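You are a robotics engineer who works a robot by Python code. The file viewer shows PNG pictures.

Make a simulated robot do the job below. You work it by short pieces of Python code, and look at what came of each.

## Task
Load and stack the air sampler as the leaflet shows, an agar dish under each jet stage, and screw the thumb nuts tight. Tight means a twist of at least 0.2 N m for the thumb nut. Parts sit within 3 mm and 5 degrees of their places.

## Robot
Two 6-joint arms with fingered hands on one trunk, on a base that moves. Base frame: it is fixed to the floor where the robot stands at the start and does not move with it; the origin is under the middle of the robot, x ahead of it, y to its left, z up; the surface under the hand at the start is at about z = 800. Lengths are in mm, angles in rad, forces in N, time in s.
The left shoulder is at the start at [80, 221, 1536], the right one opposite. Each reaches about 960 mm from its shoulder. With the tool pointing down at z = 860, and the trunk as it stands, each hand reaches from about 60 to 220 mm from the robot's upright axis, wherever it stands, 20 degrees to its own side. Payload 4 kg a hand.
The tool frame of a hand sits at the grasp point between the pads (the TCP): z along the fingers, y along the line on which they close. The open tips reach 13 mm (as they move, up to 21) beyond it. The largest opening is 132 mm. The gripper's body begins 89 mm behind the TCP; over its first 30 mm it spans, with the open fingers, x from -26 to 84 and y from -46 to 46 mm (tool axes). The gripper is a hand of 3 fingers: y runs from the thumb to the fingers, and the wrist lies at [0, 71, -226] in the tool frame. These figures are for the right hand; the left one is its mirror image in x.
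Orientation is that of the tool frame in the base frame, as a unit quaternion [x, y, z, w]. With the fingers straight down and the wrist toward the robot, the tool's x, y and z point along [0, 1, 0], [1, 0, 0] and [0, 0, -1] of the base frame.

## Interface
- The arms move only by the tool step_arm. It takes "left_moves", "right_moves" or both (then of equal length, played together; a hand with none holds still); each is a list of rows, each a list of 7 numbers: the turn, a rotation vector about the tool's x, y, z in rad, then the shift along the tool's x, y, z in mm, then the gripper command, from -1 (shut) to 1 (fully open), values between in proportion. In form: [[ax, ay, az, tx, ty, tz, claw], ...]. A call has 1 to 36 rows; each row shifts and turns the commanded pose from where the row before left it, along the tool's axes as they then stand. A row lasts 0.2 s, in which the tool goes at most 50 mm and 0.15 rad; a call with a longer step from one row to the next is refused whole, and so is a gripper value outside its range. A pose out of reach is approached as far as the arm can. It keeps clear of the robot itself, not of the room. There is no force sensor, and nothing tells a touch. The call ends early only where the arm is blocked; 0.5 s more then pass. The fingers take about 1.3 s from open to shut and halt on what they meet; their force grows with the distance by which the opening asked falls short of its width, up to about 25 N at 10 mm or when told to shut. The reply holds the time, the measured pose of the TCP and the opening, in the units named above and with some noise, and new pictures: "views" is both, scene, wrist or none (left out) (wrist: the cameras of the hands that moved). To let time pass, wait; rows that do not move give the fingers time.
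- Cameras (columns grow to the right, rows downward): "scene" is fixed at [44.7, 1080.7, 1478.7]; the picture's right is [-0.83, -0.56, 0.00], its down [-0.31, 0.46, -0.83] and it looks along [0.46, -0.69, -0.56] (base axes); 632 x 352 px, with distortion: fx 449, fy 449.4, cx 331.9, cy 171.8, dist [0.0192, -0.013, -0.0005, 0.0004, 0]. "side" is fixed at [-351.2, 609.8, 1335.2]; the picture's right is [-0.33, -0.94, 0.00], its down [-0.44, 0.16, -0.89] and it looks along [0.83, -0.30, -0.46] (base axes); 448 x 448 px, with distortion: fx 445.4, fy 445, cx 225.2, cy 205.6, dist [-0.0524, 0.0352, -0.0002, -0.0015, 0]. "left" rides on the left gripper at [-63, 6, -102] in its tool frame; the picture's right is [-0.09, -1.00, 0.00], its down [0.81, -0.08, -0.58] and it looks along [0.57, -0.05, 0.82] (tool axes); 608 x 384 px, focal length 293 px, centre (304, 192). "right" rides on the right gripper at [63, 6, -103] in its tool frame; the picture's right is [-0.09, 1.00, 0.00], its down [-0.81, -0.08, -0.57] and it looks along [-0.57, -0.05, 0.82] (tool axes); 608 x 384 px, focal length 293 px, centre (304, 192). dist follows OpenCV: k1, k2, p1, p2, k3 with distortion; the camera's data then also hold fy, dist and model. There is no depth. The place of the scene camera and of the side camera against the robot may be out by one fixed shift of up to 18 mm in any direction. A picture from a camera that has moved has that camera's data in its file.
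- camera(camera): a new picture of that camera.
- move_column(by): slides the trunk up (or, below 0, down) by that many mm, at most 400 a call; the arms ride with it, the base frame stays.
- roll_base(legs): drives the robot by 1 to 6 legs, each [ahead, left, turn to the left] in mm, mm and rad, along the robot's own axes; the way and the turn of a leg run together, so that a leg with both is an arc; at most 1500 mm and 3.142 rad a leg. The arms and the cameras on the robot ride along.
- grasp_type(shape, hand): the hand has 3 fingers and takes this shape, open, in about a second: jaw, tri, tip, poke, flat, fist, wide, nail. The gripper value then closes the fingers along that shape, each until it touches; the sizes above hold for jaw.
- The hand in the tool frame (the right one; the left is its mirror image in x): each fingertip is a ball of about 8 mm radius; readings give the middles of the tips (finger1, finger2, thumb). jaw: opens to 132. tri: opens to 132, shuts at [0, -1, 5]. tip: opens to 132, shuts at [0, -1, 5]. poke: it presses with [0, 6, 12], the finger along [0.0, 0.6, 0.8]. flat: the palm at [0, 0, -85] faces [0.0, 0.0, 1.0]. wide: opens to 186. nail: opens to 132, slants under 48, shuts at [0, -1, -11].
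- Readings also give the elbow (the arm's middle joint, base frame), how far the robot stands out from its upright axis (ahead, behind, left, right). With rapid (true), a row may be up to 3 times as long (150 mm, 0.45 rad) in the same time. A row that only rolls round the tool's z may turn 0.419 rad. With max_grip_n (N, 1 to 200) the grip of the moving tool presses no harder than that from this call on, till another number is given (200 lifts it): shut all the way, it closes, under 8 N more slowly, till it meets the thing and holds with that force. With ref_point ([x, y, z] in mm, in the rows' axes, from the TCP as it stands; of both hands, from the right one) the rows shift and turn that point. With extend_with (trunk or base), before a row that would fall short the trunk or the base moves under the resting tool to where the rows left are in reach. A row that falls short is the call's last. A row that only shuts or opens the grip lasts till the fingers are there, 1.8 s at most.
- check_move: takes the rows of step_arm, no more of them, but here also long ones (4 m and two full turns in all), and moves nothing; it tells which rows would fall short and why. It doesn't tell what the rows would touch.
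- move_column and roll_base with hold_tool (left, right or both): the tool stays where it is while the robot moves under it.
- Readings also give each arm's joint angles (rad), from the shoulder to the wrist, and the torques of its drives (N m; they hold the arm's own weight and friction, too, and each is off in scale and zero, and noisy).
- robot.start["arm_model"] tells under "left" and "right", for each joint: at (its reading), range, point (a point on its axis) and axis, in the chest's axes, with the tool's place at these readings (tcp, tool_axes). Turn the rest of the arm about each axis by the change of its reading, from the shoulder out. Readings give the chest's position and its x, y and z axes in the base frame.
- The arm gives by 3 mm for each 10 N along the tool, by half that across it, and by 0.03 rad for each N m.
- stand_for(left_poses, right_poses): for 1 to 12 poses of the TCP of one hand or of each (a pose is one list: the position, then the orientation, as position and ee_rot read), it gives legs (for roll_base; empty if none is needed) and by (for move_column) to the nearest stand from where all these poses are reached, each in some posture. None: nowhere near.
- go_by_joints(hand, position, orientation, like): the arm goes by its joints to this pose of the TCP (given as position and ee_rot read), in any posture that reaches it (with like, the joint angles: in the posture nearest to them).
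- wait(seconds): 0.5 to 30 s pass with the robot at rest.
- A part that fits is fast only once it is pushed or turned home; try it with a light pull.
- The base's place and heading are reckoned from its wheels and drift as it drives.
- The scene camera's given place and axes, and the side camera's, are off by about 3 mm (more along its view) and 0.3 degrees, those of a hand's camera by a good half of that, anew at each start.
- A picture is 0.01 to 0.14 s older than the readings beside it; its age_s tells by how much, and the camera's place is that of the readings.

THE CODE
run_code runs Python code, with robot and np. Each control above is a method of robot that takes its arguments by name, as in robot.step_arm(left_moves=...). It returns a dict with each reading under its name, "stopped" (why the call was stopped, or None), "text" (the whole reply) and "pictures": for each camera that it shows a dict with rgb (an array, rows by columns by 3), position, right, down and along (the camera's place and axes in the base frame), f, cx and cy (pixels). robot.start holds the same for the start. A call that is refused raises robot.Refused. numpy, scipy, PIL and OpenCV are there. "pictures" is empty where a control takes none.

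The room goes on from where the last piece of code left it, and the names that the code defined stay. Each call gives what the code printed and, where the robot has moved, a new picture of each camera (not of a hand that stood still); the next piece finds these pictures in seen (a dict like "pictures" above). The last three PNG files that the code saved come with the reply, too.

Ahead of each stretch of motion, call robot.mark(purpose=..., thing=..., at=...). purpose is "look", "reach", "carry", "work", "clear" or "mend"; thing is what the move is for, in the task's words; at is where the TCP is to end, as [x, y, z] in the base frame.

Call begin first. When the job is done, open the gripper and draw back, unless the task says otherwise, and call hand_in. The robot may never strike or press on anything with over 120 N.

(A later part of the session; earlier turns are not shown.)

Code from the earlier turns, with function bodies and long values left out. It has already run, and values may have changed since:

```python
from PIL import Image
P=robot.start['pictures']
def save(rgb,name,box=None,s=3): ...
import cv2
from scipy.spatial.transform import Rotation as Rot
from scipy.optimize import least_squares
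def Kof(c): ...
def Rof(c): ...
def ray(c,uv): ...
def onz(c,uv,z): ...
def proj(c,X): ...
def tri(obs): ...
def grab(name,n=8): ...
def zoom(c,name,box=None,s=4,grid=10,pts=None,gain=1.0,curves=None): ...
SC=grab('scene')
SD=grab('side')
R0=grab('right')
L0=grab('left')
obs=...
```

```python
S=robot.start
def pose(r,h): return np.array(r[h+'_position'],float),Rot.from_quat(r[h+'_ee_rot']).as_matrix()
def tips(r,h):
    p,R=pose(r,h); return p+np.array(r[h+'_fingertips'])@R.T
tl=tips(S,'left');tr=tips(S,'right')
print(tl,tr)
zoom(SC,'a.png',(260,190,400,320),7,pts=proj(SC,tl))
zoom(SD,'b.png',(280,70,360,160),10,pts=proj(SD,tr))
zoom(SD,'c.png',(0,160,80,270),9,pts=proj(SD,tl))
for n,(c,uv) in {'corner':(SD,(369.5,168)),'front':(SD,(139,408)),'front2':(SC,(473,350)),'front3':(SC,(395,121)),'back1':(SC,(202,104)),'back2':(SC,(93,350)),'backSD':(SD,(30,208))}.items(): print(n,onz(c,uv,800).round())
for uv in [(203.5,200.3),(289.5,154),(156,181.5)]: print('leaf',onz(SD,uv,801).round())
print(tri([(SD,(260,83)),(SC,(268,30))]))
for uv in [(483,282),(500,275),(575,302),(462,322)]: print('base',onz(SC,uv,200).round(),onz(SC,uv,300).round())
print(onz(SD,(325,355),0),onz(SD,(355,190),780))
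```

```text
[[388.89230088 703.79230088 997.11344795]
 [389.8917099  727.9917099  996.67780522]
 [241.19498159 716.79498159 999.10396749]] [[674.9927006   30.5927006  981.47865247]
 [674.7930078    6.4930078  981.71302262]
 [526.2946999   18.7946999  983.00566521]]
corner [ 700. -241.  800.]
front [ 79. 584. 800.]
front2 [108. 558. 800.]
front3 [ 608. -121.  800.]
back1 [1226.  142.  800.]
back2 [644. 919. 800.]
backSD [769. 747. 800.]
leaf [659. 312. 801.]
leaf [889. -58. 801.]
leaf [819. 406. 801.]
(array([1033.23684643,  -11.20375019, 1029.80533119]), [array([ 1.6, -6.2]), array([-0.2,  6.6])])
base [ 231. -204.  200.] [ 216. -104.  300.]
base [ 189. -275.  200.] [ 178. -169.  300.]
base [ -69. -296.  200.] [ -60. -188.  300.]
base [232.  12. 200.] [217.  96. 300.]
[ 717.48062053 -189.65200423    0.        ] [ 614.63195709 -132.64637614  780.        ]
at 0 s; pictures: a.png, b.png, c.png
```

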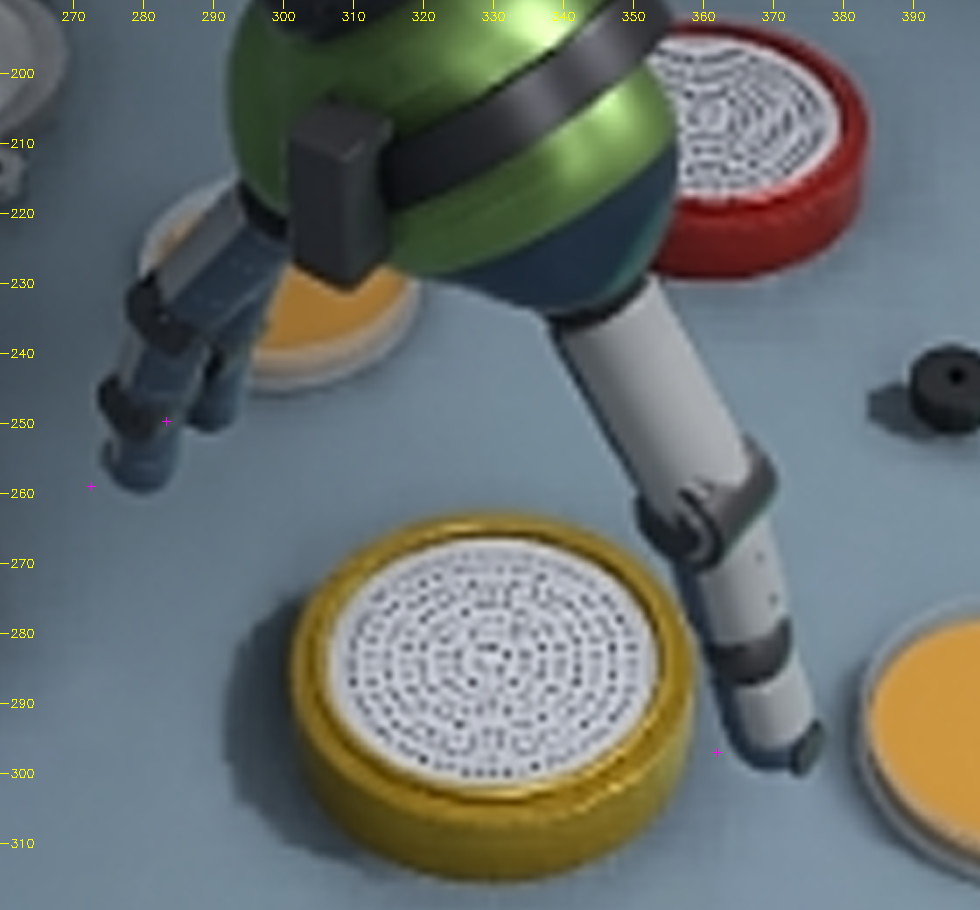

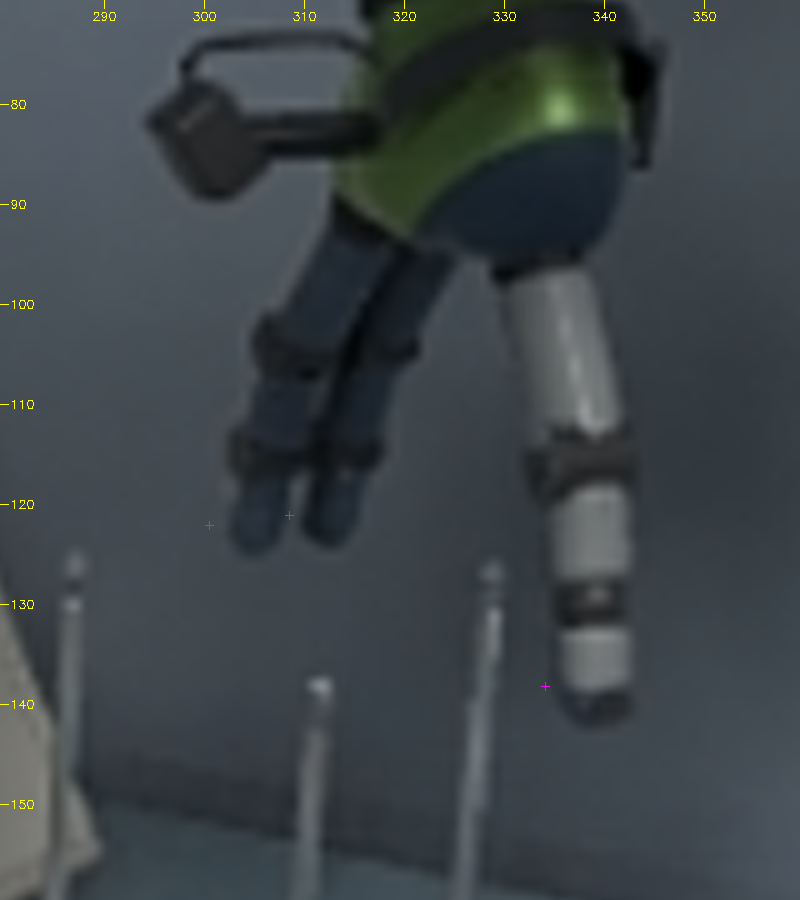

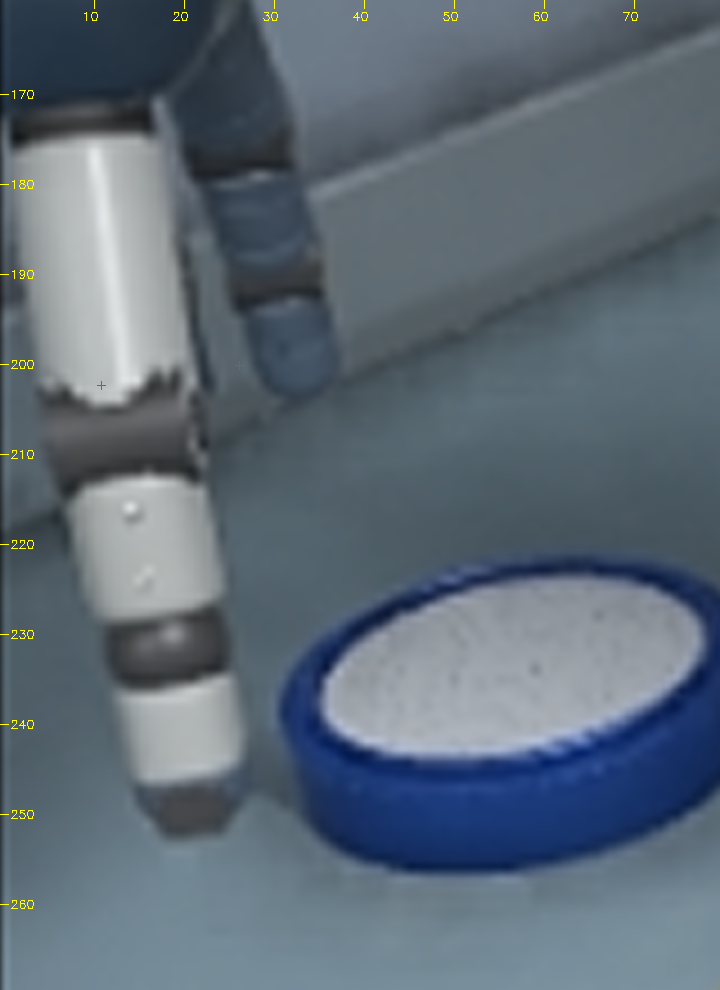

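```python
def adj(c,dp,dr):
    c=dict(c); R=Rot.from_rotvec(dr).as_matrix()
    c['position']=np.array(c['position'])+dp
    for k in('right','down','along'): c[k]=R@np.array(c[k])
    return c
known=[('sc',tl[1],(279.3,255.5)),('sc',tl[0],(289.5,247)),('sc',tl[2],(369.5,294.5)),('sd',tr[0],(305,122.2)),('sd',tr[1],(312.5,121.3)),('sd',tr[2],(339.3,138.7)),('sd',tl[0],(32.5,199)),('sd',tl[2],(20.5,246))]
pairs=[[('sd',a),('sc',b)] for k,(a,b) in obs.items() if k!='dish3']
pairs+=[[('sd',a),('r',b)] for a,b in [((311.7,138),(375,109)),((307.6,181.5),(343.5,54)),((284.3,168),(490,22.5)),((324.8,168.5),(412,149)),((317,162.5),(455.5,145)),((369.5,168),(396.5,249)),((289.5,154),(587,101))]]
def cams(x):
    return {'sc':adj(SC,x[0:3]+x[3:6],x[6:9]),'sd':adj(SD,x[0:3]+x[9:12],x[12:15]),'r':adj(R0,x[15:18],x[18:21])}
def res(x):
    C=cams(x);r=[]
    for n,X,uv in known: r+=list((proj(C[n],X)-uv)/0.8)
    for pr in pairs:
        o=[(C[n],uv) for n,uv in pr]; X,_=tri(o)
        for (n,uv) in pr: r+=list((proj(C[n],X)-uv)/(0.4 if n!='r' else 1.5))
    r+=list(x[0:3]/12)+list(x[3:6]/2.5)+list(x[6:9]/0.004)+list(x[9:12]/2.5)+list(x[12:15]/0.004)+list(x[15:18]/1.5)+list(x[18:21]/0.003)
    return np.array(r)
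sol=least_squares(res,np.zeros(21),x_scale=[1]*6+[.001]*3+[1]*3+[.001]*3+[1]*3+[.001]*3);print(sol.x.round(4),sol.cost)
CAL=sol.x;C=cams(CAL)
def fix(c,n):
    return adj(c,CAL[0:3]+CAL[3:6],CAL[6:9]) if n=='scene' else adj(c,CAL[0:3]+CAL[9:12],CAL[12:15])
SCc,SDc=C['sc'],C['sd']
OBJ={}
for k,(a,b) in obs.items():
    X,e=tri([(SDc,a),(SCc,b)]);print(k,X.round(1),e);OBJ[k]=X
for pr in pairs[-7:]: print(tri([(C[n],uv) for n,uv in pr]))
```

```text
[ 6.21950e+00  1.06061e+01 -6.93200e-01  9.10000e-02 -8.34300e-01
 -1.04900e-01 -6.00000e-04  2.30000e-03  4.00000e-04  1.79000e-01
  1.29460e+00  7.48000e-02 -5.00000e-04  2.00000e-04 -1.00000e-03
  2.79000e-02 -2.32000e-01  6.17700e-01 -6.00000e-04 -3.00000e-04
  6.00000e-04] 8.518993144715239
nutA [334.8 423.5 816.8] [array([ 0.1, -0.1]), array([0. , 0.1])]
nutB [671.1 161.8 818.5] [array([-0.,  0.]), array([ 0. , -0.1])]
nutC [902.7 474.8 819.8] [array([ 0.1, -0.2]), array([-0. ,  0.2])]
conetop [712.9 481.7 871.3] [array([-0.1,  0.2]), array([ 0. , -0.3])]
yellow [383.3 602.5 827.2] [array([ 0.2, -0.3]), array([0. , 0.3])]
blue [568.8 689.9 825.3] [array([ 0.1, -0.1]), array([-0. ,  0.1])]
red [456.1 367.2 828.3] [array([ 0.1, -0.3]), array([0. , 0.3])]
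green [557.6 218.5 825.4] [array([-0. ,  0.1]), array([ 0. , -0.2])]
dish1 [257.6 531.  809.9] [array([-0.1,  0.2]), array([-0. , -0.2])]
dish3 [975.9 360.  814. ] [array([-0. ,  0.1]), array([ 0. , -0.2])]
lug1 [766.2 523.8 813.6] [array([ 0.1, -0.2]), array([-0. ,  0.1])]
lug2 [647.6 510.4 813.3] [array([0., 0.]), array([ 0. , -0.1])]
lug3 [718.5 413.9 813.4] [array([0., 0.]), array([ 0. , -0.1])]
leafcorner [820.2 417.5 802.2] [array([-0. ,  0.1]), array([ 0. , -0.2])]
(array([634.81283135,  29.49180822, 949.60420849]), [array([ 0.1, -0. ]), array([ 0.2, -0.2])])
(array([633.0581153 ,  31.5305682 , 824.33086404]), [array([-0.2, -0. ]), array([-0.2,  0.7])])
(array([750.66051092,  43.69615043, 819.74127539]), [array([ 0.1, -0. ]), array([ 0.3, -0.3])])
(array([700.49264872, -63.39456419, 823.01675602]), [array([-0.2,  0. ]), array([-0.3,  0.7])])
(array([741.1123984 , -60.40263084, 827.06552964]), [array([-0.1,  0. ]), array([-0.2,  0.5])])
(array([ 706.05661088, -230.8124017 ,  799.53776781]), [array([ 0., -0.]), array([ 0. , -0.1])])
(array([862.1212745 , -31.17229723, 814.24974949]), [array([0.2, 0. ]), array([ 0.8, -0.6])])
at 0 s; pictures: none, as the robot has not moved
```

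```python
AM=S['arm_model']
IDX=[0,1,3,4,5,6]
class Arm:
    def __init__(s,h):
        m=AM[h];s.q0=np.array(m['at'])[IDX];s.rng=np.array(m['range'])[IDX];s.pt=np.array(m['point'])[IDX];s.ax=np.array(m['axis'])[IDX]
        s.ax/=np.linalg.norm(s.ax,axis=1)[:,None]
        s.p0=np.array(m['tcp']);s.R0=Rot.from_matrix(np.array(m['tool_axes']).T).as_matrix()
    def fk(s,q,full=False):
        R=np.eye(3);t=np.zeros(3);P=[];A=[]
        for i in range(6):
            P.append(R@s.pt[i]+t);A.append(R@s.ax[i])
            a=s.ax[i];th=q[i]-s.q0[i]
            Kx=np.array([[0,-a[2],a[1]],[a[2],0,-a[0]],[-a[1],a[0],0]])
            Ri=np.eye(3)+np.sin(th)*Kx+(1-np.cos(th))*Kx@Kx
            t=t+R@(s.pt[i]-Ri@s.pt[i]);R=R@Ri
        p=R@s.p0+t;Rt=R@s.R0
        return (p,Rt,np.array(P),np.array(A)) if full else (p,Rt)
    def ik(s,p,R,q,it=40,clip=False):
        q=np.array(q,float)
        for k in range(it):
            pp,RR,P,A=s.fk(q,True)
            e=np.r_[(p-pp)/300,Rot.from_matrix(R@RR.T).as_rotvec()]
            if np.linalg.norm(e)<1e-4:break
            J=np.r_[np.cross(A,pp-P).T/300,A.T]
            dq=np.linalg.solve(J.T@J+1e-4*np.eye(6),J.T@e)
            m=np.abs(dq).max()
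            q+=dq*min(1,0.4/m)
            if clip:q=np.clip(q,s.rng[:,0],s.rng[:,1])
        return q,np.linalg.norm(e)
    def margin(s,q): return np.minimum(q-s.rng[:,0],s.rng[:,1]-q)
ARM={h:Arm(h) for h in('left','right')}
def Rz(a): return Rot.from_rotvec([0,0,a]).as_matrix()
def down(yaw):  # yaw (deg) = direction of tool y (thumb->fingers) in the base frame
    a=np.radians(yaw);y=np.array([np.cos(a),np.sin(a),0]);z=np.array([0,0,-1.]);return np.c_[np.cross(y,z),y,z]
def tochest(p,R,stand):
    x,y,h,z=stand;Rc=Rz(h);return Rc.T@(np.array(p)-np.array([x,y,z])),Rc.T@R
for h in ARM: print(h,ARM[h].fk(np.array(S[h+'_joint angles'])[IDX])[0]+S['chest position'])
# joint angles over tool yaw for the right hand over the sampler
for stand in [(4,3,0,1536),(200,100,0,1450),(250,100,0,1350)]:
  for z in (835,965):
    q=ARM['right'].q0.copy();out=[]
    for yaw in range(0,361,30):
        q,e=ARM['right'].ik(*tochest([695,4,z],down(yaw),stand),q);print(stand,z,yaw,q.round(2),round(e,3),ARM['right'].margin(q).min().round(2))
```

```text
left [ 313.42382268  715.22700593 1006.91451889]
right [598.75543774  17.81202315 988.55008155]
(4, 3, 0, 1536) 835 0 [-0.32  0.73  0.53  0.17 -1.93  0.3 ] 0.477 0.08
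(4, 3, 0, 1536) 835 30 [-0.37  0.73  0.53 -0.09 -1.95 -0.14] 0.485 0.06
(4, 3, 0, 1536) 835 60 [-0.41  0.73  0.53 -0.33 -1.83 -0.59] 0.452 0.18
(4, 3, 0, 1536) 835 90 [-0.45  0.71  0.53 -0.54 -1.58 -1.03] 0.378 0.43
(4, 3, 0, 1536) 835 120 [-0.46  0.68  0.53 -0.65 -1.23 -1.44] 0.288 0.49
(4, 3, 0, 1536) 835 150 [-0.44  0.66  0.53 -0.61 -0.84 -1.91] 0.218 0.49
(4, 3, 0, 1536) 835 180 [-0.39  0.64  0.53 -0.25 -0.53 -2.65] 0.171 0.35
(4, 3, 0, 1536) 835 210 [-0.33  0.63  0.53  0.11 -0.48 -3.37] 0.134 -0.37
(4, 3, 0, 1536) 835 240 [-0.27  0.93 -0.06  0.79 -0.5  -4.5 ] 0.214 -1.5
(4, 3, 0, 1536) 835 270 [-0.24  0.95 -0.06  0.78 -0.88 -4.94] 0.271 -1.94
(4, 3, 0, 1536) 835 300 [-0.25  0.98 -0.06  0.62 -1.22 -5.29] 0.355 -2.29
(4, 3, 0, 1536) 835 330 [-0.27  1.   -0.06  0.41 -1.48 -5.66] 0.434 -2.65
(4, 3, 0, 1536) 835 360 [-0.32  1.01 -0.06  0.16 -1.62 -6.03] 0.481 -3.03
(4, 3, 0, 1536) 965 0 [-0.32  0.87  0.53  0.2  -2.06  0.33] 0.265 -0.05
(4, 3, 0, 1536) 965 30 [-0.37  0.87  0.53 -0.1  -2.09 -0.17] 0.273 -0.08
(4, 3, 0, 1536) 965 60 [-0.41  0.86  0.53 -0.38 -1.96 -0.65] 0.234 0.05
(4, 3, 0, 1536) 965 90 [-0.45  0.85  0.53 -0.59 -1.7  -1.1 ] 0.151 0.31
(4, 3, 0, 1536) 965 120 [-0.46  0.79  0.59 -0.69 -1.39 -1.51] 0.044 0.56
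(4, 3, 0, 1536) 965 150 [-0.44  0.74  0.66 -0.65 -1.06 -1.95] 0.0 0.63
(4, 3, 0, 1536) 965 180 [-0.39  0.62  0.87 -0.33 -0.86 -2.62] 0.0 0.39
(4, 3, 0, 1536) 965 210 [-0.33  0.61  0.89  0.17 -0.82 -3.41] 0.0 -0.41
(4, 3, 0, 1536) 965 240 [-0.27  0.69  0.76  0.57 -0.99 -4.12] 0.0 -1.12
(4, 3, 0, 1536) 965 270 [-0.24  0.97  0.21  0.76 -1.12 -4.79] 0.007 -1.79
(4, 3, 0, 1536) 965 300 [-0.25  0.99  0.21  0.66 -1.45 -5.16] 0.141 -2.15
(4, 3, 0, 1536) 965 330 [-0.27  1.01  0.21  0.46 -1.7  -5.55] 0.225 -2.55
(4, 3, 0, 1536) 965 360 [-0.32  1.02  0.21  0.19 -1.86 -5.98] 0.275 -2.98
(200, 100, 0, 1450) 835 0 [-0.25  0.35  1.18  0.2  -2.2   0.32] 0.0 -0.2
(200, 100, 0, 1450) 835 30 [-0.33  0.36  1.17 -0.16 -2.21 -0.25] 0.0 -0.21
(200, 100, 0, 1450) 835 60 [-0.39  0.31  1.24 -0.47 -2.09 -0.78] 0.0 -0.08
(200, 100, 0, 1450) 835 90 [-0.44  0.22  1.36 -0.65 -1.86 -1.23] 0.0 0.15
(200, 100, 0, 1450) 835 120 [-0.46  0.12  1.49 -0.7  -1.56 -1.65] 0.0 0.44
(200, 100, 0, 1450) 835 150 [-0.43  0.03  1.6  -0.59 -1.24 -2.11] 0.0 0.77
(200, 100, 0, 1450) 835 180 [-0.35 -0.03  1.67 -0.27 -0.99 -2.72] 0.0 0.28
(200, 100, 0, 1450) 835 210 [-0.25 -0.04  1.67  0.21 -0.97 -3.47] 0.0 -0.47
(200, 100, 0, 1450) 835 240 [-0.17  0.02  1.62  0.56 -1.2  -4.11] 0.0 -1.1
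(200, 100, 0, 1450) 835 270 [-0.13  0.11  1.51  0.69 -1.52 -4.58] 0.0 -1.58
(200, 100, 0, 1450) 835 300 [-0.14  0.21  1.38  0.66 -1.83 -5.  ] 0.0 -1.99
(200, 100, 0, 1450) 835 330 [-0.19  0.3   1.25  0.5  -2.07 -5.45] 0.0 -2.44
(200, 100, 0, 1450) 835 360 [-0.25  0.35  1.18  0.2  -2.2  -5.97] 0.0 -2.96
(200, 100, 0, 1450) 965 0 [-0.25  0.37  1.54  0.3  -2.57  0.45] 0.0 -0.56
(200, 100, 0, 1450) 965 30 [-0.33  0.37  1.53 -0.24 -2.58 -0.35] 0.0 -0.57
(200, 100, 0, 1450) 965 60 [-0.39  0.33  1.59 -0.63 -2.41 -1.02] 0.0 -0.4
(200, 100, 0, 1450) 965 90 [-0.44  0.26  1.7  -0.76 -2.14 -1.5 ] 0.0 -0.14
(200, 100, 0, 1450) 965 120 [-0.46  0.16  1.82 -0.73 -1.85 -1.9 ] 0.0 0.16
(200, 100, 0, 1450) 965 150 [-0.43  0.08  1.93 -0.55 -1.56 -2.31] 0.0 0.45
(200, 100, 0, 1450) 965 180 [-0.35  0.02  2.   -0.23 -1.36 -2.82] 0.0 0.18
(200, 100, 0, 1450) 965 210 [-0.25  0.02  2.    0.18 -1.35 -3.39] 0.0 -0.39
(200, 100, 0, 1450) 965 240 [-0.17  0.07  1.94  0.52 -1.53 -3.91] 0.0 -0.91
(200, 100, 0, 1450) 965 270 [-0.13  0.15  1.84  0.71 -1.81 -4.34] 0.0 -1.34
(200, 100, 0, 1450) 965 300 [-0.14  0.24  1.71  0.77 -2.11 -4.73] 0.0 -1.73
(200, 100, 0, 1450) 965 330 [-0.19  0.32  1.6   0.65 -2.38 -5.19] 0.0 -2.19
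(200, 100, 0, 1450) 965 360 [-0.25  0.37  1.54  0.3  -2.57 -5.83] 0.0 -2.83
(250, 100, 0, 1350) 835 0 [-0.28  0.22  1.65  0.32 -2.53  0.48] 0.0 -0.53
(250, 100, 0, 1350) 835 30 [-0.36  0.23  1.65 -0.19 -2.56 -0.28] 0.0 -0.55
(250, 100, 0, 1350) 835 60 [-0.44  0.19  1.69 -0.58 -2.4  -0.94] 0.0 -0.4
(250, 100, 0, 1350) 835 90 [-0.49  0.12  1.79 -0.74 -2.14 -1.42] 0.0 -0.14
(250, 100, 0, 1350) 835 120 [-0.52  0.03  1.9  -0.73 -1.84 -1.81] 0.0 0.17
(250, 100, 0, 1350) 835 150 [-0.49 -0.06  2.   -0.58 -1.53 -2.23] 0.0 0.48
(250, 100, 0, 1350) 835 180 [-0.4  -0.13  2.06 -0.27 -1.29 -2.75] 0.0 0.25
(250, 100, 0, 1350) 835 210 [-0.29 -0.13  2.07  0.16 -1.26 -3.37] 0.0 -0.37
(250, 100, 0, 1350) 835 240 [-0.2  -0.08  2.02  0.51 -1.45 -3.93] 0.0 -0.93
(250, 100, 0, 1350) 835 270 [-0.15  0.    1.93  0.7  -1.75 -4.36] 0.0 -1.36
(250, 100, 0, 1350) 835 300 [-0.16  0.1   1.81  0.75 -2.06 -4.76] 0.0 -1.75
(250, 100, 0, 1350) 835 330 [-0.21  0.18  1.72  0.64 -2.34 -5.2 ] 0.0 -2.2
(250, 100, 0, 1350) 835 360 [-0.28  0.22  1.65  0.32 -2.53 -5.8 ] 0.0 -2.8
(250, 100, 0, 1350) 965 0 [-0.28  0.35  1.88  0.67 -2.85  0.86] 0.0 -0.84
(250, 100, 0, 1350) 965 30 [-0.36  0.35  1.87 -0.44 -2.9  -0.55] 0.0 -0.89
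(250, 100, 0, 1350) 965 60 [-0.44  0.32  1.92 -0.94 -2.67 -1.37] 0.0 -0.66
(250, 100, 0, 1350) 965 90 [-0.49  0.26  2.01 -0.97 -2.39 -1.78] 0.0 -0.38
(250, 100, 0, 1350) 965 120 [-0.52  0.18  2.13 -0.85 -2.11 -2.11] 0.0 -0.1
(250, 100, 0, 1350) 965 150 [-0.49  0.1   2.24 -0.6  -1.86 -2.45] 0.0 0.15
(250, 100, 0, 1350) 965 180 [-0.4   0.04  2.31 -0.26 -1.69 -2.86] 0.0 0.15
(250, 100, 0, 1350) 965 210 [-0.29  0.03  2.31  0.15 -1.67 -3.31] 0.0 -0.31
(250, 100, 0, 1350) 965 240 [-0.2   0.08  2.26  0.52 -1.8  -3.73] 0.0 -0.73
(250, 100, 0, 1350) 965 270 [-0.15  0.16  2.16  0.79 -2.04 -4.09] 0.0 -1.09
(250, 100, 0, 1350) 965 300 [-0.16  0.24  2.04  0.95 -2.31 -4.42] 0.0 -1.41
(250, 100, 0, 1350) 965 330 [-0.21  0.31  1.94  0.97 -2.59 -4.78] 0.0 -1.78
(250, 100, 0, 1350) 965 360 [-0.28  0.35  1.88  0.67 -2.85 -5.42] 0.0 -2.42
at 0 s; pictures: none, as the robot has not moved
```

```python
Rc0=C['r']
print('dot',tri([(Rc0,(149.5,96.5)),(SCc,(503,291.5)),(SDc,(433,442))]))
zoom(R0,'a.png',(0,0,300,200),4,20,gain=2.0)
def circ(cen,r,z,n=120):
    a=np.linspace(0,2*np.pi,n,endpoint=False);return np.c_[cen[0]+r*np.cos(a),cen[1]+r*np.sin(a),np.full(n,z)]
def fitc(XY):
    A=np.c_[2*XY[:,:2],np.ones(len(XY))];b=(XY[:,:2]**2).sum(1);s=np.linalg.lstsq(A,b,rcond=None)[0]
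    r=np.sqrt(s[2]+s[0]**2+s[1]**2);return s[:2].round(2),round(r,2),np.round(np.hypot(*(XY[:,:2]-s[:2]).T)-r,1)
px=lambda pts,box,s:np.array([((x+.5)/s-.5+box[0],(y+.5)/s-.5+box[1]) for x,y in pts])
lip=px([(545,89),(720,280),(640,463),(440,552),(290,485),(262,330),(330,190),(420,120),(650,120)],(300,0),4)
ped=px([(545,41),(747,250),(440,577),(219,380),(240,265),(380,95),(680,95),(700,420)],(300,0),4)
fl=px([(99,330),(165,135),(843,170),(400,638),(185,552),(810,340),(790,5),(265,2)],(300,0),4)
for z in (812,818,824,830,836):
    print(z,'lip',fitc(onz(Rc0,lip,z))[:2],'ped',fitc(onz(Rc0,ped,z))[:2],'fl',fitc(onz(Rc0,fl,z))[:2])
zoom(SDc,'b.png',(270,115,345,200),12,gain=1.3)
zoom(SCc,'c.png',(420,150,632,352),5,20,gain=1.6)
```

```text
dot (array([ 152.34456654, -130.03888508,  263.86077508]), [array([ 0.7, -0.7]), array([ 0.8, -0.3]), array([-0.1, -0.1])])
812 lip (array([704.87,  -4.28]), np.float64(51.78)) ped (array([703.28,  -3.7 ]), np.float64(59.02)) fl (array([698.78,   0.81]), np.float64(80.85))
818 lip (array([702.71,  -2.42]), np.float64(50.65)) ped (array([701.15,  -1.86]), np.float64(57.74)) fl (array([696.75,   2.55]), np.float64(79.1))
824 lip (array([ 7.0055e+02, -5.7000e-01]), np.float64(49.53)) ped (array([ 6.9902e+02, -2.0000e-02]), np.float64(56.46)) fl (array([694.72,   4.29]), np.float64(77.34))
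830 lip (array([698.38,   1.28]), np.float64(48.41)) ped (array([696.89,   1.82]), np.float64(55.18)) fl (array([692.69,   6.04]), np.float64(75.59))
836 lip (array([696.22,   3.14]), np.float64(47.28)) ped (array([694.77,   3.66]), np.float64(53.9)) fl (array([690.66,   7.78]), np.float64(73.84))
at 0 s; pictures: a.png, b.png, c.png
```

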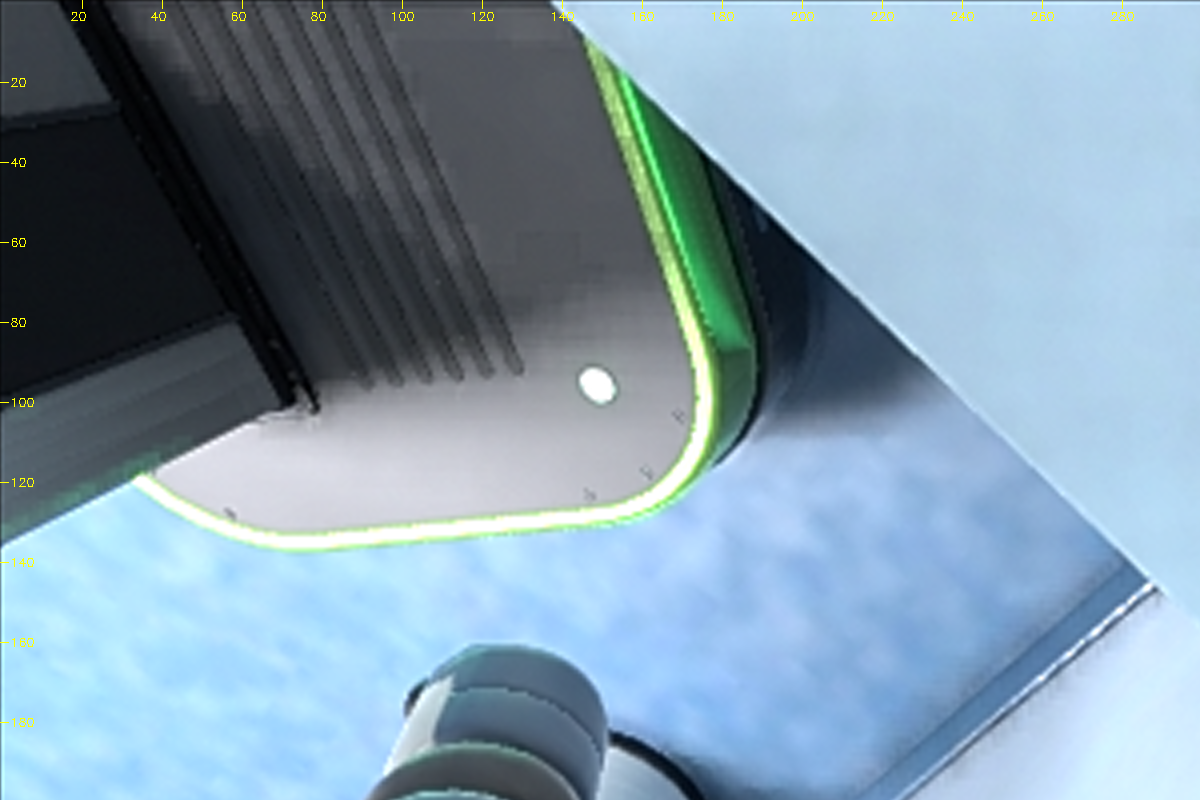

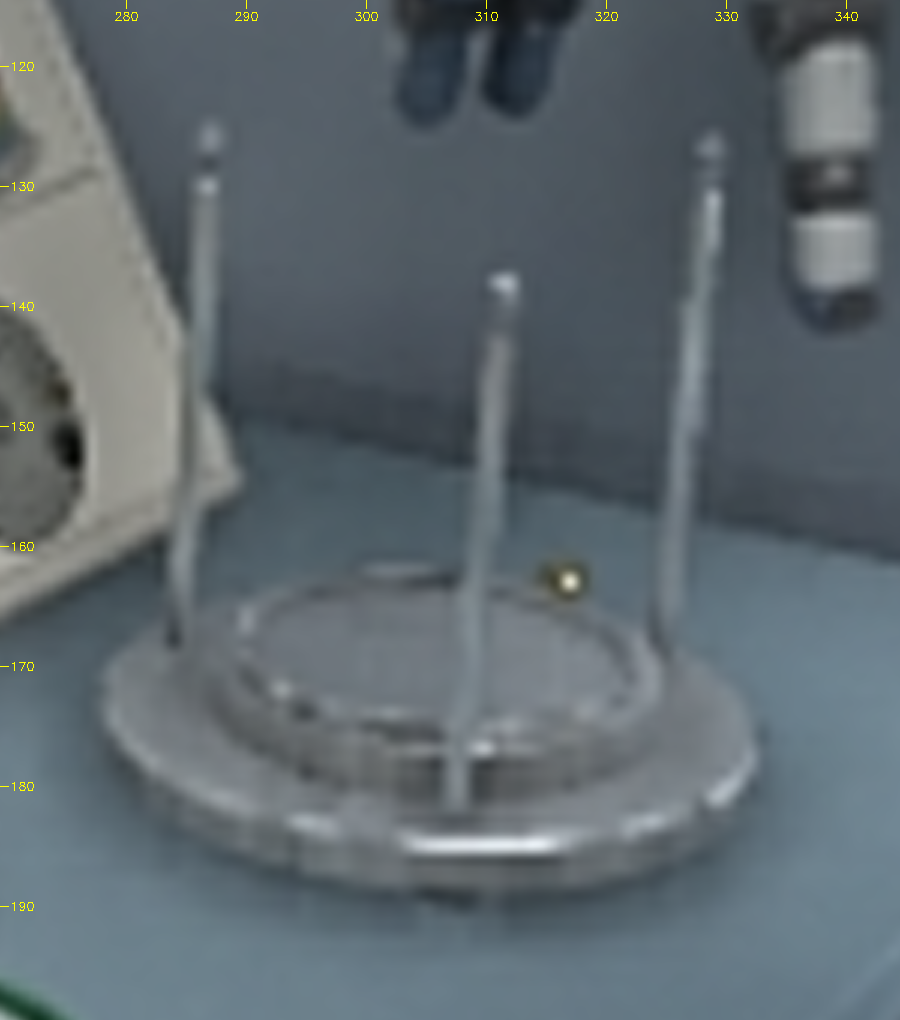

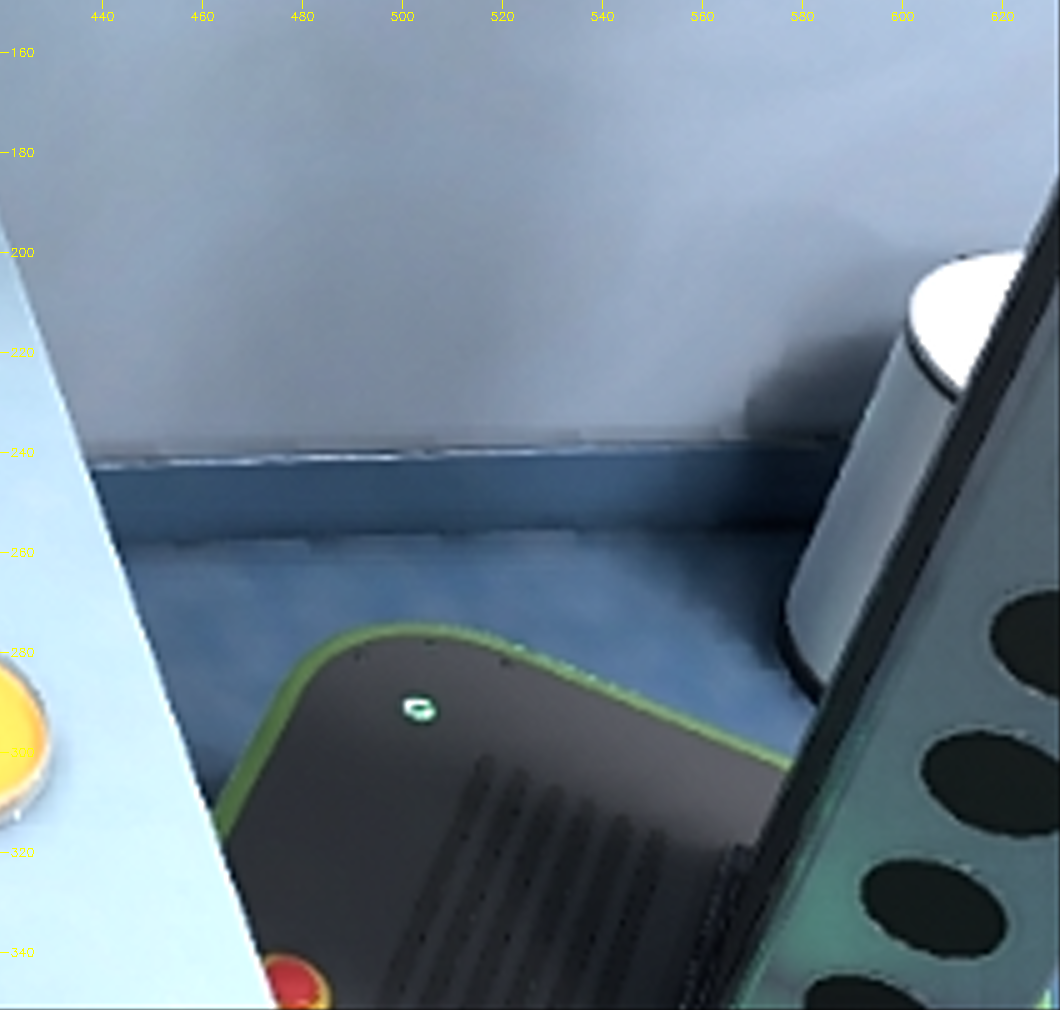

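```python
O=np.array([706,-231,0.]);hd=np.radians(37);V=np.array([np.cos(hd),np.sin(hd),0]);U=np.array([-np.sin(hd),np.cos(hd),0])
def uv_(X): X=np.array(X,float);d=X-O;return np.stack([d@U,d@V,X[...,2]],-1).round(0)
def xy_(u,v,z=0): return O+u*U+v*V+np.array([0,0,z])
n=np.cross(ray(SDc,(203.5,200.3)),ray(SDc,(166,107)));r=ray(SCc,(237.5,84.5));t=n@(SDc['position']-SCc['position'])/(n@r);TLc=SCc['position']+t*r
print('TL',TLc,uv_(TLc))
n=np.cross(ray(SDc,(289.5,154)),ray(SDc,(260.5,83)));r=ray(SCc,(268,30.5));t=n@(SDc['position']-SCc['position'])/(n@r);TRc=SCc['position']+t*r
print('TR',TRc,uv_(TRc))
for uv in [(203.5,200.3),(289.5,154),(156,181.5)]: print('leaf',onz(SDc,uv,801).round(),uv_(onz(SDc,uv,801)))
print('leaf R0',uv_(onz(Rc0,(587,101),801)),uv_(onz(Rc0,(569,1),801)))
for uv in [(445,258),(575,254),(577,275)]: print('wall/bin',uv_(onz(SCc,uv,0)))
for n_,(c,uv) in {'corner':(SDc,(369.5,168)),'front':(SDc,(139,408)),'front2':(SCc,(473,350)),'front3':(SCc,(395,121)),'back1':(SCc,(202,104)),'back2':(SCc,(93,350)),'backSD':(SDc,(30,208))}.items(): print(n_,uv_(onz(c,uv,800)))
for uv in [(175,95),(160,125),(70,137),(150,10),(78,102),(190,95)]: print('base',onz(Rc0,uv,264).round())
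OBJ['dish2']=onz(SDc,(147.3,231.3),810);OBJ['dish4']=onz(SCc,(223,120),810);OBJ['dish3']=onz(SCc,(208,146),810);OBJ['S']=np.array([694.7,4,835])
for k in OBJ: print(k,OBJ[k].round(),uv_(OBJ[k]))
print('tap',uv_(tri([(SCc,(222,337)),(L0,(290,383))])[0]))
```

```text
TL [ 788.75376749  392.99616732 1059.12543321] [ 449.  442. 1059.]
TR [ 995.64499711   43.31471177 1065.2252965 ] [  45.  396. 1065.]
leaf [663. 323. 801.] [468. 299. 801.]
leaf [893. -47. 801.] [ 34. 260. 801.]
leaf [824. 417. 801.] [446. 484. 801.]
leaf R0 [ 54. 251. 801.] [156. 262. 801.]
wall/bin [ -16. -327.    0.]
wall/bin [ -14. -934.   -0.]
wall/bin [ 114. -877.    0.]
corner [  1.  -0. 800.]
front [1.034e+03 1.000e+00 8.000e+02]
front2 [995.   7. 800.]
front3 [154.  -2. 800.]
back1 [ -4. 649. 800.]
back2 [962. 651. 800.]
backSD [749. 648. 800.]
base [ 222. -134.  264.]
base [ 148. -216.  264.]
base [-140. -228.  264.]
base [233.  68. 264.]
base [ -58. -128.  264.]
base [ 264. -138.  264.]
nutA [335. 423. 817.] [746.  97. 817.]
nutB [671. 162. 818.] [335. 209. 818.]
nutC [903. 475. 820.] [445. 582. 820.]
conetop [713. 482. 871.] [565. 434. 871.]
yellow [383. 602. 827.] [860. 244. 827.]
blue [569. 690. 825.] [818. 445. 825.]
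red [456. 367. 828.] [628. 160. 828.]
green [558. 218. 825.] [448. 152. 825.]
dish1 [258. 531. 810.] [878. 101. 810.]
dish3 [981. 356. 810.] [304. 573. 810.]
lug1 [766. 524. 814.] [567. 502. 814.]
lug2 [648. 510. 813.] [627. 400. 813.]
lug3 [719. 414. 813.] [508. 398. 813.]
leafcorner [820. 418. 802.] [449. 482. 802.]
dish2 [539. 496. 810.] [680. 304. 810.]
dish4 [1064.  214.  810.] [140. 554. 810.]
S [695.   4. 835.] [194. 132. 835.]
tap [1123.  368. 1021.]
at 0 s; pictures: none, as the robot has not moved
```

```python
A=ARM['right']
LBL,LBR,LTL,LTR=xy_(468,299,801),xy_(54,251,801),xy_(449,442,1061),xy_(36,395,1064)
a_,b_=np.meshgrid(np.linspace(0,1,43),np.linspace(0,1,31));a_=a_.ravel()[:,None];b_=b_.ravel()[:,None]
LEAF=(LBL*(1-a_)+LBR*a_)*(1-b_)+(LTL*(1-a_)+LTR*a_)*b_
def segd(P,a,b):
    d=b-a;t=np.clip((P-a)@d/(d@d+1e-9),0,1);return np.linalg.norm(P-a-t[:,None]*d,axis=1).min()
def caps(q,stand,arm=None):
    arm=arm or A
    p,R,P,Ax=arm.fk(q,True);Rc=Rz(stand[2]);c=np.array([stand[0],stand[1],stand[3]])
    w=lambda X:Rc@X+c;t=lambda X:w(p+R@np.array(X,float))
    return [(w(P[1]),w(P[2]),60),(w(P[3]),w(P[4]),38),(w(P[4]),w(P[4]),52),(w(P[4]),t([0,10,-125]),48),(t([63,6,-103]),t([63,6,-103]),26),(t([0,74,5]),t([0,50,-70]),26),(t([0,-75,5]),t([0,-45,-70]),16)]
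def clear(q,stand):
    cs=caps(q,stand);dl=min(segd(LEAF,a,b)-r for a,b,r in cs)
    dw=min(min(650-(X-O)@V-r,(X-O)@U+15-r) for a,b,r in cs for X in(a,b))
    return dl,dw
def seed(p,R,stand):
    pc,Rc=tochest(p,R,stand);w=pc+Rc@[0,71,-226];d=np.arctan2(w[1]+224,w[0]-75)
    rel=(np.arctan2(Rc[1,1],Rc[0,1])-d+np.pi)%(2*np.pi)-np.pi
    return np.array([-d,0.3,1.2,-0.6*np.sin(rel),-1.5,-rel])
def solve(p,R,stand,q=None):
    q=seed(p,R,stand) if q is None else q
    q,e=A.ik(*tochest(p,R,stand),q,25);return q,e
def mkstand(u,v,hdeg,z): p=xy_(u,v);return (p[0],p[1],np.radians(hdeg),z)
def best(p,stand,yaws,z2=None):
    out=[]
    for y in yaws:
        q,e=solve(p,down(y),stand)
        if e>1e-3: continue
        m=A.margin(q).min();c=clear(q,stand)
        if z2:
            q2,e=solve([p[0],p[1],z2],down(y),stand,q)
            if e>1e-3: continue
            m=min(m,A.margin(q2).min())
        if m>0.03: out.append((y,round(m,2),int(c[0]),int(c[1])))
    return out
import time;t0=time.time()
for st in [(600,-100,60),(560,-80,55),(560,-50,55),(600,-50,65)]:
  for z in (1400,1450,1500):
    s=mkstand(*st,z)
    for k in('dish4','dish3'): print(st,z,k,best([*OBJ[k][:2],816],s,range(60,200,15)))
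print(time.time()-t0)
```

```text
(600, -100, 60) 1400 dish4 [(60, np.float64(0.22), 0, -20), (75, np.float64(0.27), -22, -11), (90, np.float64(0.36), -36, 1), (105, np.float64(0.49), -35, 17), (120, np.float64(0.63), -36, 35), (135, np.float64(0.77), -33, 49), (150, np.float64(0.7), -35, 50), (165, np.float64(0.39), -33, 34), (180, np.float64(0.04), -36, 20), (195, np.float64(0.05), -33, 10)]
(600, -100, 60) 1400 dish3 [(75, np.float64(0.04), -33, -30), (90, np.float64(0.14), -35, -17), (105, np.float64(0.26), -33, -1), (120, np.float64(0.4), -34, 16), (135, np.float64(0.55), -33, 30), (150, np.float64(0.7), -34, 31), (165, np.float64(0.71), -33, 14), (180, np.float64(0.41), -34, 1), (195, np.float64(0.07), -33, -8)]
(600, -100, 60) 1450 dish4 [(90, np.float64(0.47), 6, 1), (105, np.float64(0.63), -15, 17), (120, np.float64(0.76), -29, 35), (135, np.float64(0.9), -35, 49), (150, np.float64(0.8), -33, 50), (165, np.float64(0.46), -35, 34), (180, np.float64(0.06), -33, 20), (195, np.float64(0.08), -34, 10)]
(600, -100, 60) 1450 dish3 [(60, np.float64(0.21), 19, -40), (75, np.float64(0.23), 0, -30), (90, np.float64(0.3), -15, -17), (105, np.float64(0.4), -26, -1), (120, np.float64(0.53), -35, 16), (135, np.float64(0.67), -33, 30), (150, np.float64(0.82), -35, 31), (165, np.float64(0.8), -33, 14), (180, np.float64(0.47), -36, 1), (195, np.float64(0.1), -34, -8)]
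(600, -100, 60) 1500 dish4 [(120, np.float64(0.45), 8, 35), (135, np.float64(0.64), -10, 49), (150, np.float64(0.76), -21, 50), (165, np.float64(0.56), -29, 34), (180, np.float64(0.1), -32, 20), (195, np.float64(0.12), -34, 10)]
(600, -100, 60) 1500 dish3 [(105, np.float64(0.49), 12, -1), (120, np.float64(0.68), -7, 16), (135, np.float64(0.81), -20, 30), (150, np.float64(0.92), -29, 31), (165, np.float64(0.91), -34, 14), (180, np.float64(0.56), -36, 1), (195, np.float64(0.14), -32, -8)]
(560, -80, 55) 1400 dish4 [(60, np.float64(0.07), -28, -20), (75, np.float64(0.15), -34, -11), (90, np.float64(0.26), -33, 1), (105, np.float64(0.39), -34, 17), (120, np.float64(0.54), -34, 35), (135, np.float64(0.68), -34, 49), (150, np.float64(0.77), -32, 50), (165, np.float64(0.48), -32, 34), (180, np.float64(0.14), -34, 20)]
(560, -80, 55) 1400 dish3 [(90, np.float64(0.07), -34, -17), (105, np.float64(0.19), -34, -1), (120, np.float64(0.33), -37, 16), (135, np.float64(0.47), -34, 30), (150, np.float64(0.63), -33, 31), (165, np.float64(0.77), -35, 14), (180, np.float64(0.52), -35, 1), (195, np.float64(0.2), -33, -8)]
(560, -80, 55) 1450 dish4 [(60, np.float64(0.27), 34, -20), (75, np.float64(0.33), 3, -11), (90, np.float64(0.41), -14, 1), (105, np.float64(0.53), -27, 17), (120, np.float64(0.66), -33, 35), (135, np.float64(0.81), -35, 49), (150, np.float64(0.86), -34, 50), (165, np.float64(0.55), -33, 34), (180, np.float64(0.18), -35, 20)]
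(560, -80, 55) 1450 dish3 [(60, np.float64(0.11), 5, -40), (75, np.float64(0.15), -6, -30), (90, np.float64(0.22), -19, -17), (105, np.float64(0.33), -30, -1), (120, np.float64(0.45), -34, 16), (135, np.float64(0.59), -35, 30), (150, np.float64(0.75), -34, 31), (165, np.float64(0.9), -35, 14), (180, np.float64(0.6), -37, 1), (195, np.float64(0.24), -34, -8)]
(560, -80, 55) 1500 dish4 [(105, np.float64(0.5), 11, 17), (120, np.float64(0.69), -7, 35), (135, np.float64(0.82), -20, 49), (150, np.float64(0.91), -29, 50), (165, np.float64(0.65), -35, 34), (180, np.float64(0.23), -33, 20)]
(560, -80, 55) 1500 dish3 [(90, np.float64(0.31), 33, -17), (105, np.float64(0.5), 6, -1), (120, np.float64(0.6), -9, 16), (135, np.float64(0.73), -21, 30), (150, np.float64(0.88), -30, 31), (165, np.float64(1.01), -36, 14), (180, np.float64(0.69), -34, 1), (195, np.float64(0.3), -32, -8)]
(560, -50, 55) 1400 dish4 [(75, np.float64(0.1), -35, -11), (90, np.float64(0.23), -34, 1), (105, np.float64(0.37), -35, 17), (120, np.float64(0.52), -35, 35), (135, np.float64(0.67), -34, 49), (150, np.float64(0.74), -36, 50), (165, np.float64(0.44), -35, 34), (180, np.float64(0.11), -33, 20)]
(560, -50, 55) 1400 dish3 [(105, np.float64(0.15), -33, -1), (120, np.float64(0.29), -36, 16), (135, np.float64(0.45), -37, 30), (150, np.float64(0.6), -34, 31), (165, np.float64(0.75), -37, 14), (180, np.float64(0.51), -37, 1), (195, np.float64(0.19), -34, -8)]
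(560, -50, 55) 1450 dish4 [(60, np.float64(0.17), -6, -20), (75, np.float64(0.25), -18, -11), (90, np.float64(0.36), -28, 1), (105, np.float64(0.49), -35, 17), (120, np.float64(0.63), -35, 35), (135, np.float64(0.79), -32, 49), (150, np.float64(0.82), -34, 50), (165, np.float64(0.51), -33, 34), (180, np.float64(0.14), -36, 20)]
(560, -50, 55) 1450 dish3 [(75, np.float64(0.07), -24, -30), (90, np.float64(0.16), -32, -17), (105, np.float64(0.28), -35, -1), (120, np.float64(0.41), -35, 16), (135, np.float64(0.56), -33, 30), (150, np.float64(0.72), -35, 31), (165, np.float64(0.87), -37, 14), (180, np.float64(0.58), -36, 1), (195, np.float64(0.23), -33, -8)]
(560, -50, 55) 1500 dish4 [(75, np.float64(0.4), 33, -11), (90, np.float64(0.53), 9, 1), (105, np.float64(0.63), -6, 17), (120, np.float64(0.77), -18, 35), (135, np.float64(0.92), -27, 49), (150, np.float64(0.93), -32, 50), (165, np.float64(0.59), -35, 34), (180, np.float64(0.18), -33, 20)]
(560, -50, 55) 1500 dish3 [(60, np.float64(0.25), 33, -40), (75, np.float64(0.27), 17, -30), (90, np.float64(0.33), 3, -17), (105, np.float64(0.42), -9, -1), (120, np.float64(0.55), -20, 16), (135, np.float64(0.69), -28, 30), (150, np.float64(0.84), -35, 31), (165, np.float64(0.98), -34, 14), (180, np.float64(0.67), -34, 1), (195, np.float64(0.28), -34, -8)]
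(600, -50, 65) 1400 dish4 [(60, np.float64(0.07), -33, -20), (75, np.float64(0.18), -34, -11), (90, np.float64(0.31), -35, 1), (105, np.float64(0.46), -34, 17), (120, np.float64(0.61), -35, 35), (135, np.float64(0.75), -36, 49), (150, np.float64(0.58), -35, 50), (165, np.float64(0.27), -37, 34), (195, np.float64(0.16), -36, 10)]
(600, -50, 65) 1400 dish3 [(90, np.float64(0.08), -36, -17), (105, np.float64(0.22), -34, -1), (120, np.float64(0.37), -32, 16), (135, np.float64(0.52), -33, 30), (150, np.float64(0.68), -34, 31), (165, np.float64(0.63), -35, 14), (180, np.float64(0.33), -35, 1)]
(600, -50, 65) 1450 dish4 [(60, np.float64(0.23), -3, -20), (75, np.float64(0.32), -17, -11), (90, np.float64(0.44), -28, 1), (105, np.float64(0.58), -34, 17), (120, np.float64(0.73), -34, 35), (135, np.float64(0.88), -33, 49), (150, np.float64(0.66), -34, 50), (165, np.float64(0.32), -33, 34), (195, np.float64(0.2), -35, 10)]
(600, -50, 65) 1450 dish3 [(75, np.float64(0.09), -34, -30), (90, np.float64(0.2), -34, -17), (105, np.float64(0.33), -34, -1), (120, np.float64(0.48), -31, 16), (135, np.float64(0.64), -35, 30), (150, np.float64(0.8), -35, 31), (165, np.float64(0.71), -35, 14), (180, np.float64(0.38), -33, 1)]
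(600, -50, 65) 1500 dish4 [(75, np.float64(0.42), 35, -11), (90, np.float64(0.6), 11, 1), (105, np.float64(0.72), -5, 17), (120, np.float64(0.86), -17, 35), (135, np.float64(0.88), -26, 49), (150, np.float64(0.76), -32, 50), (165, np.float64(0.38), -37, 34), (195, np.float64(0.25), -34, 10)]
(600, -50, 65) 1500 dish3 [(60, np.float64(0.19), 13, -40), (75, np.float64(0.26), 2, -30), (90, np.float64(0.35), -8, -17), (105, np.float64(0.47), -18, -1), (120, np.float64(0.61), -26, 16), (135, np.float64(0.76), -33, 30), (150, np.float64(0.92), -35, 31), (165, np.float64(0.8), -33, 14), (180, np.float64(0.45), -33, 1)]
1.4815990924835205
at 0 s; pictures: none, as the robot has not moved
```

```python
zoom(L0,'a.png',(130,170,480,384),4,20,gain=1.4)
zoom(SCc,'b.png',(60,0,300,352),3.5,20,gain=1.5)
# wall corner line and backsplash top
for uv in [(180,0),(196,86)]:
    r=ray(SCc,uv);p=SCc['position'];t=(-18-(p-O)@U)/(r@U);print('corner',uv_(p+t*r))
def vplane(c,uv,v):
    r=ray(c,uv);p=c['position'];t=(v-(p-O)@V)/(r@V);return uv_(p+t*r)
print(vplane(SCc,(200,88),650),vplane(SCc,(197,87),665))
n=np.cross(ray(L0,(291,325)),ray(L0,(289,383)))
for uv in [(192,350),(203,322)]:
    r=ray(SCc,uv);t=n@(L0['position']-SCc['position'])/(n@r);X=SCc['position']+t*r;print('pipe',X.round(),uv_(X))
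for z in (800,850,900): print(z,uv_(onz(L0,[(291,325),(330,211),(256,243)],z)))
```

```text
corner [ -18.  664. 1142.]
corner [-18. 662. 861.]
[-19. 650. 853.] [-40. 665. 848.]
pipe [ 307.  948. 1098.] [1182.  391. 1098.]
pipe [ 308.  929. 1119.] [1166.  380. 1119.]
800 [[1367.  518.  800.]
 [1165.  324.  800.]
 [1161.  444.  800.]]
850 [[1296.  470.  850.]
 [1128.  308.  850.]
 [1125.  408.  850.]]
900 [[1226.  422.  900.]
 [1091.  292.  900.]
 [1088.  373.  900.]]
at 0 s; pictures: a.png, b.png
```

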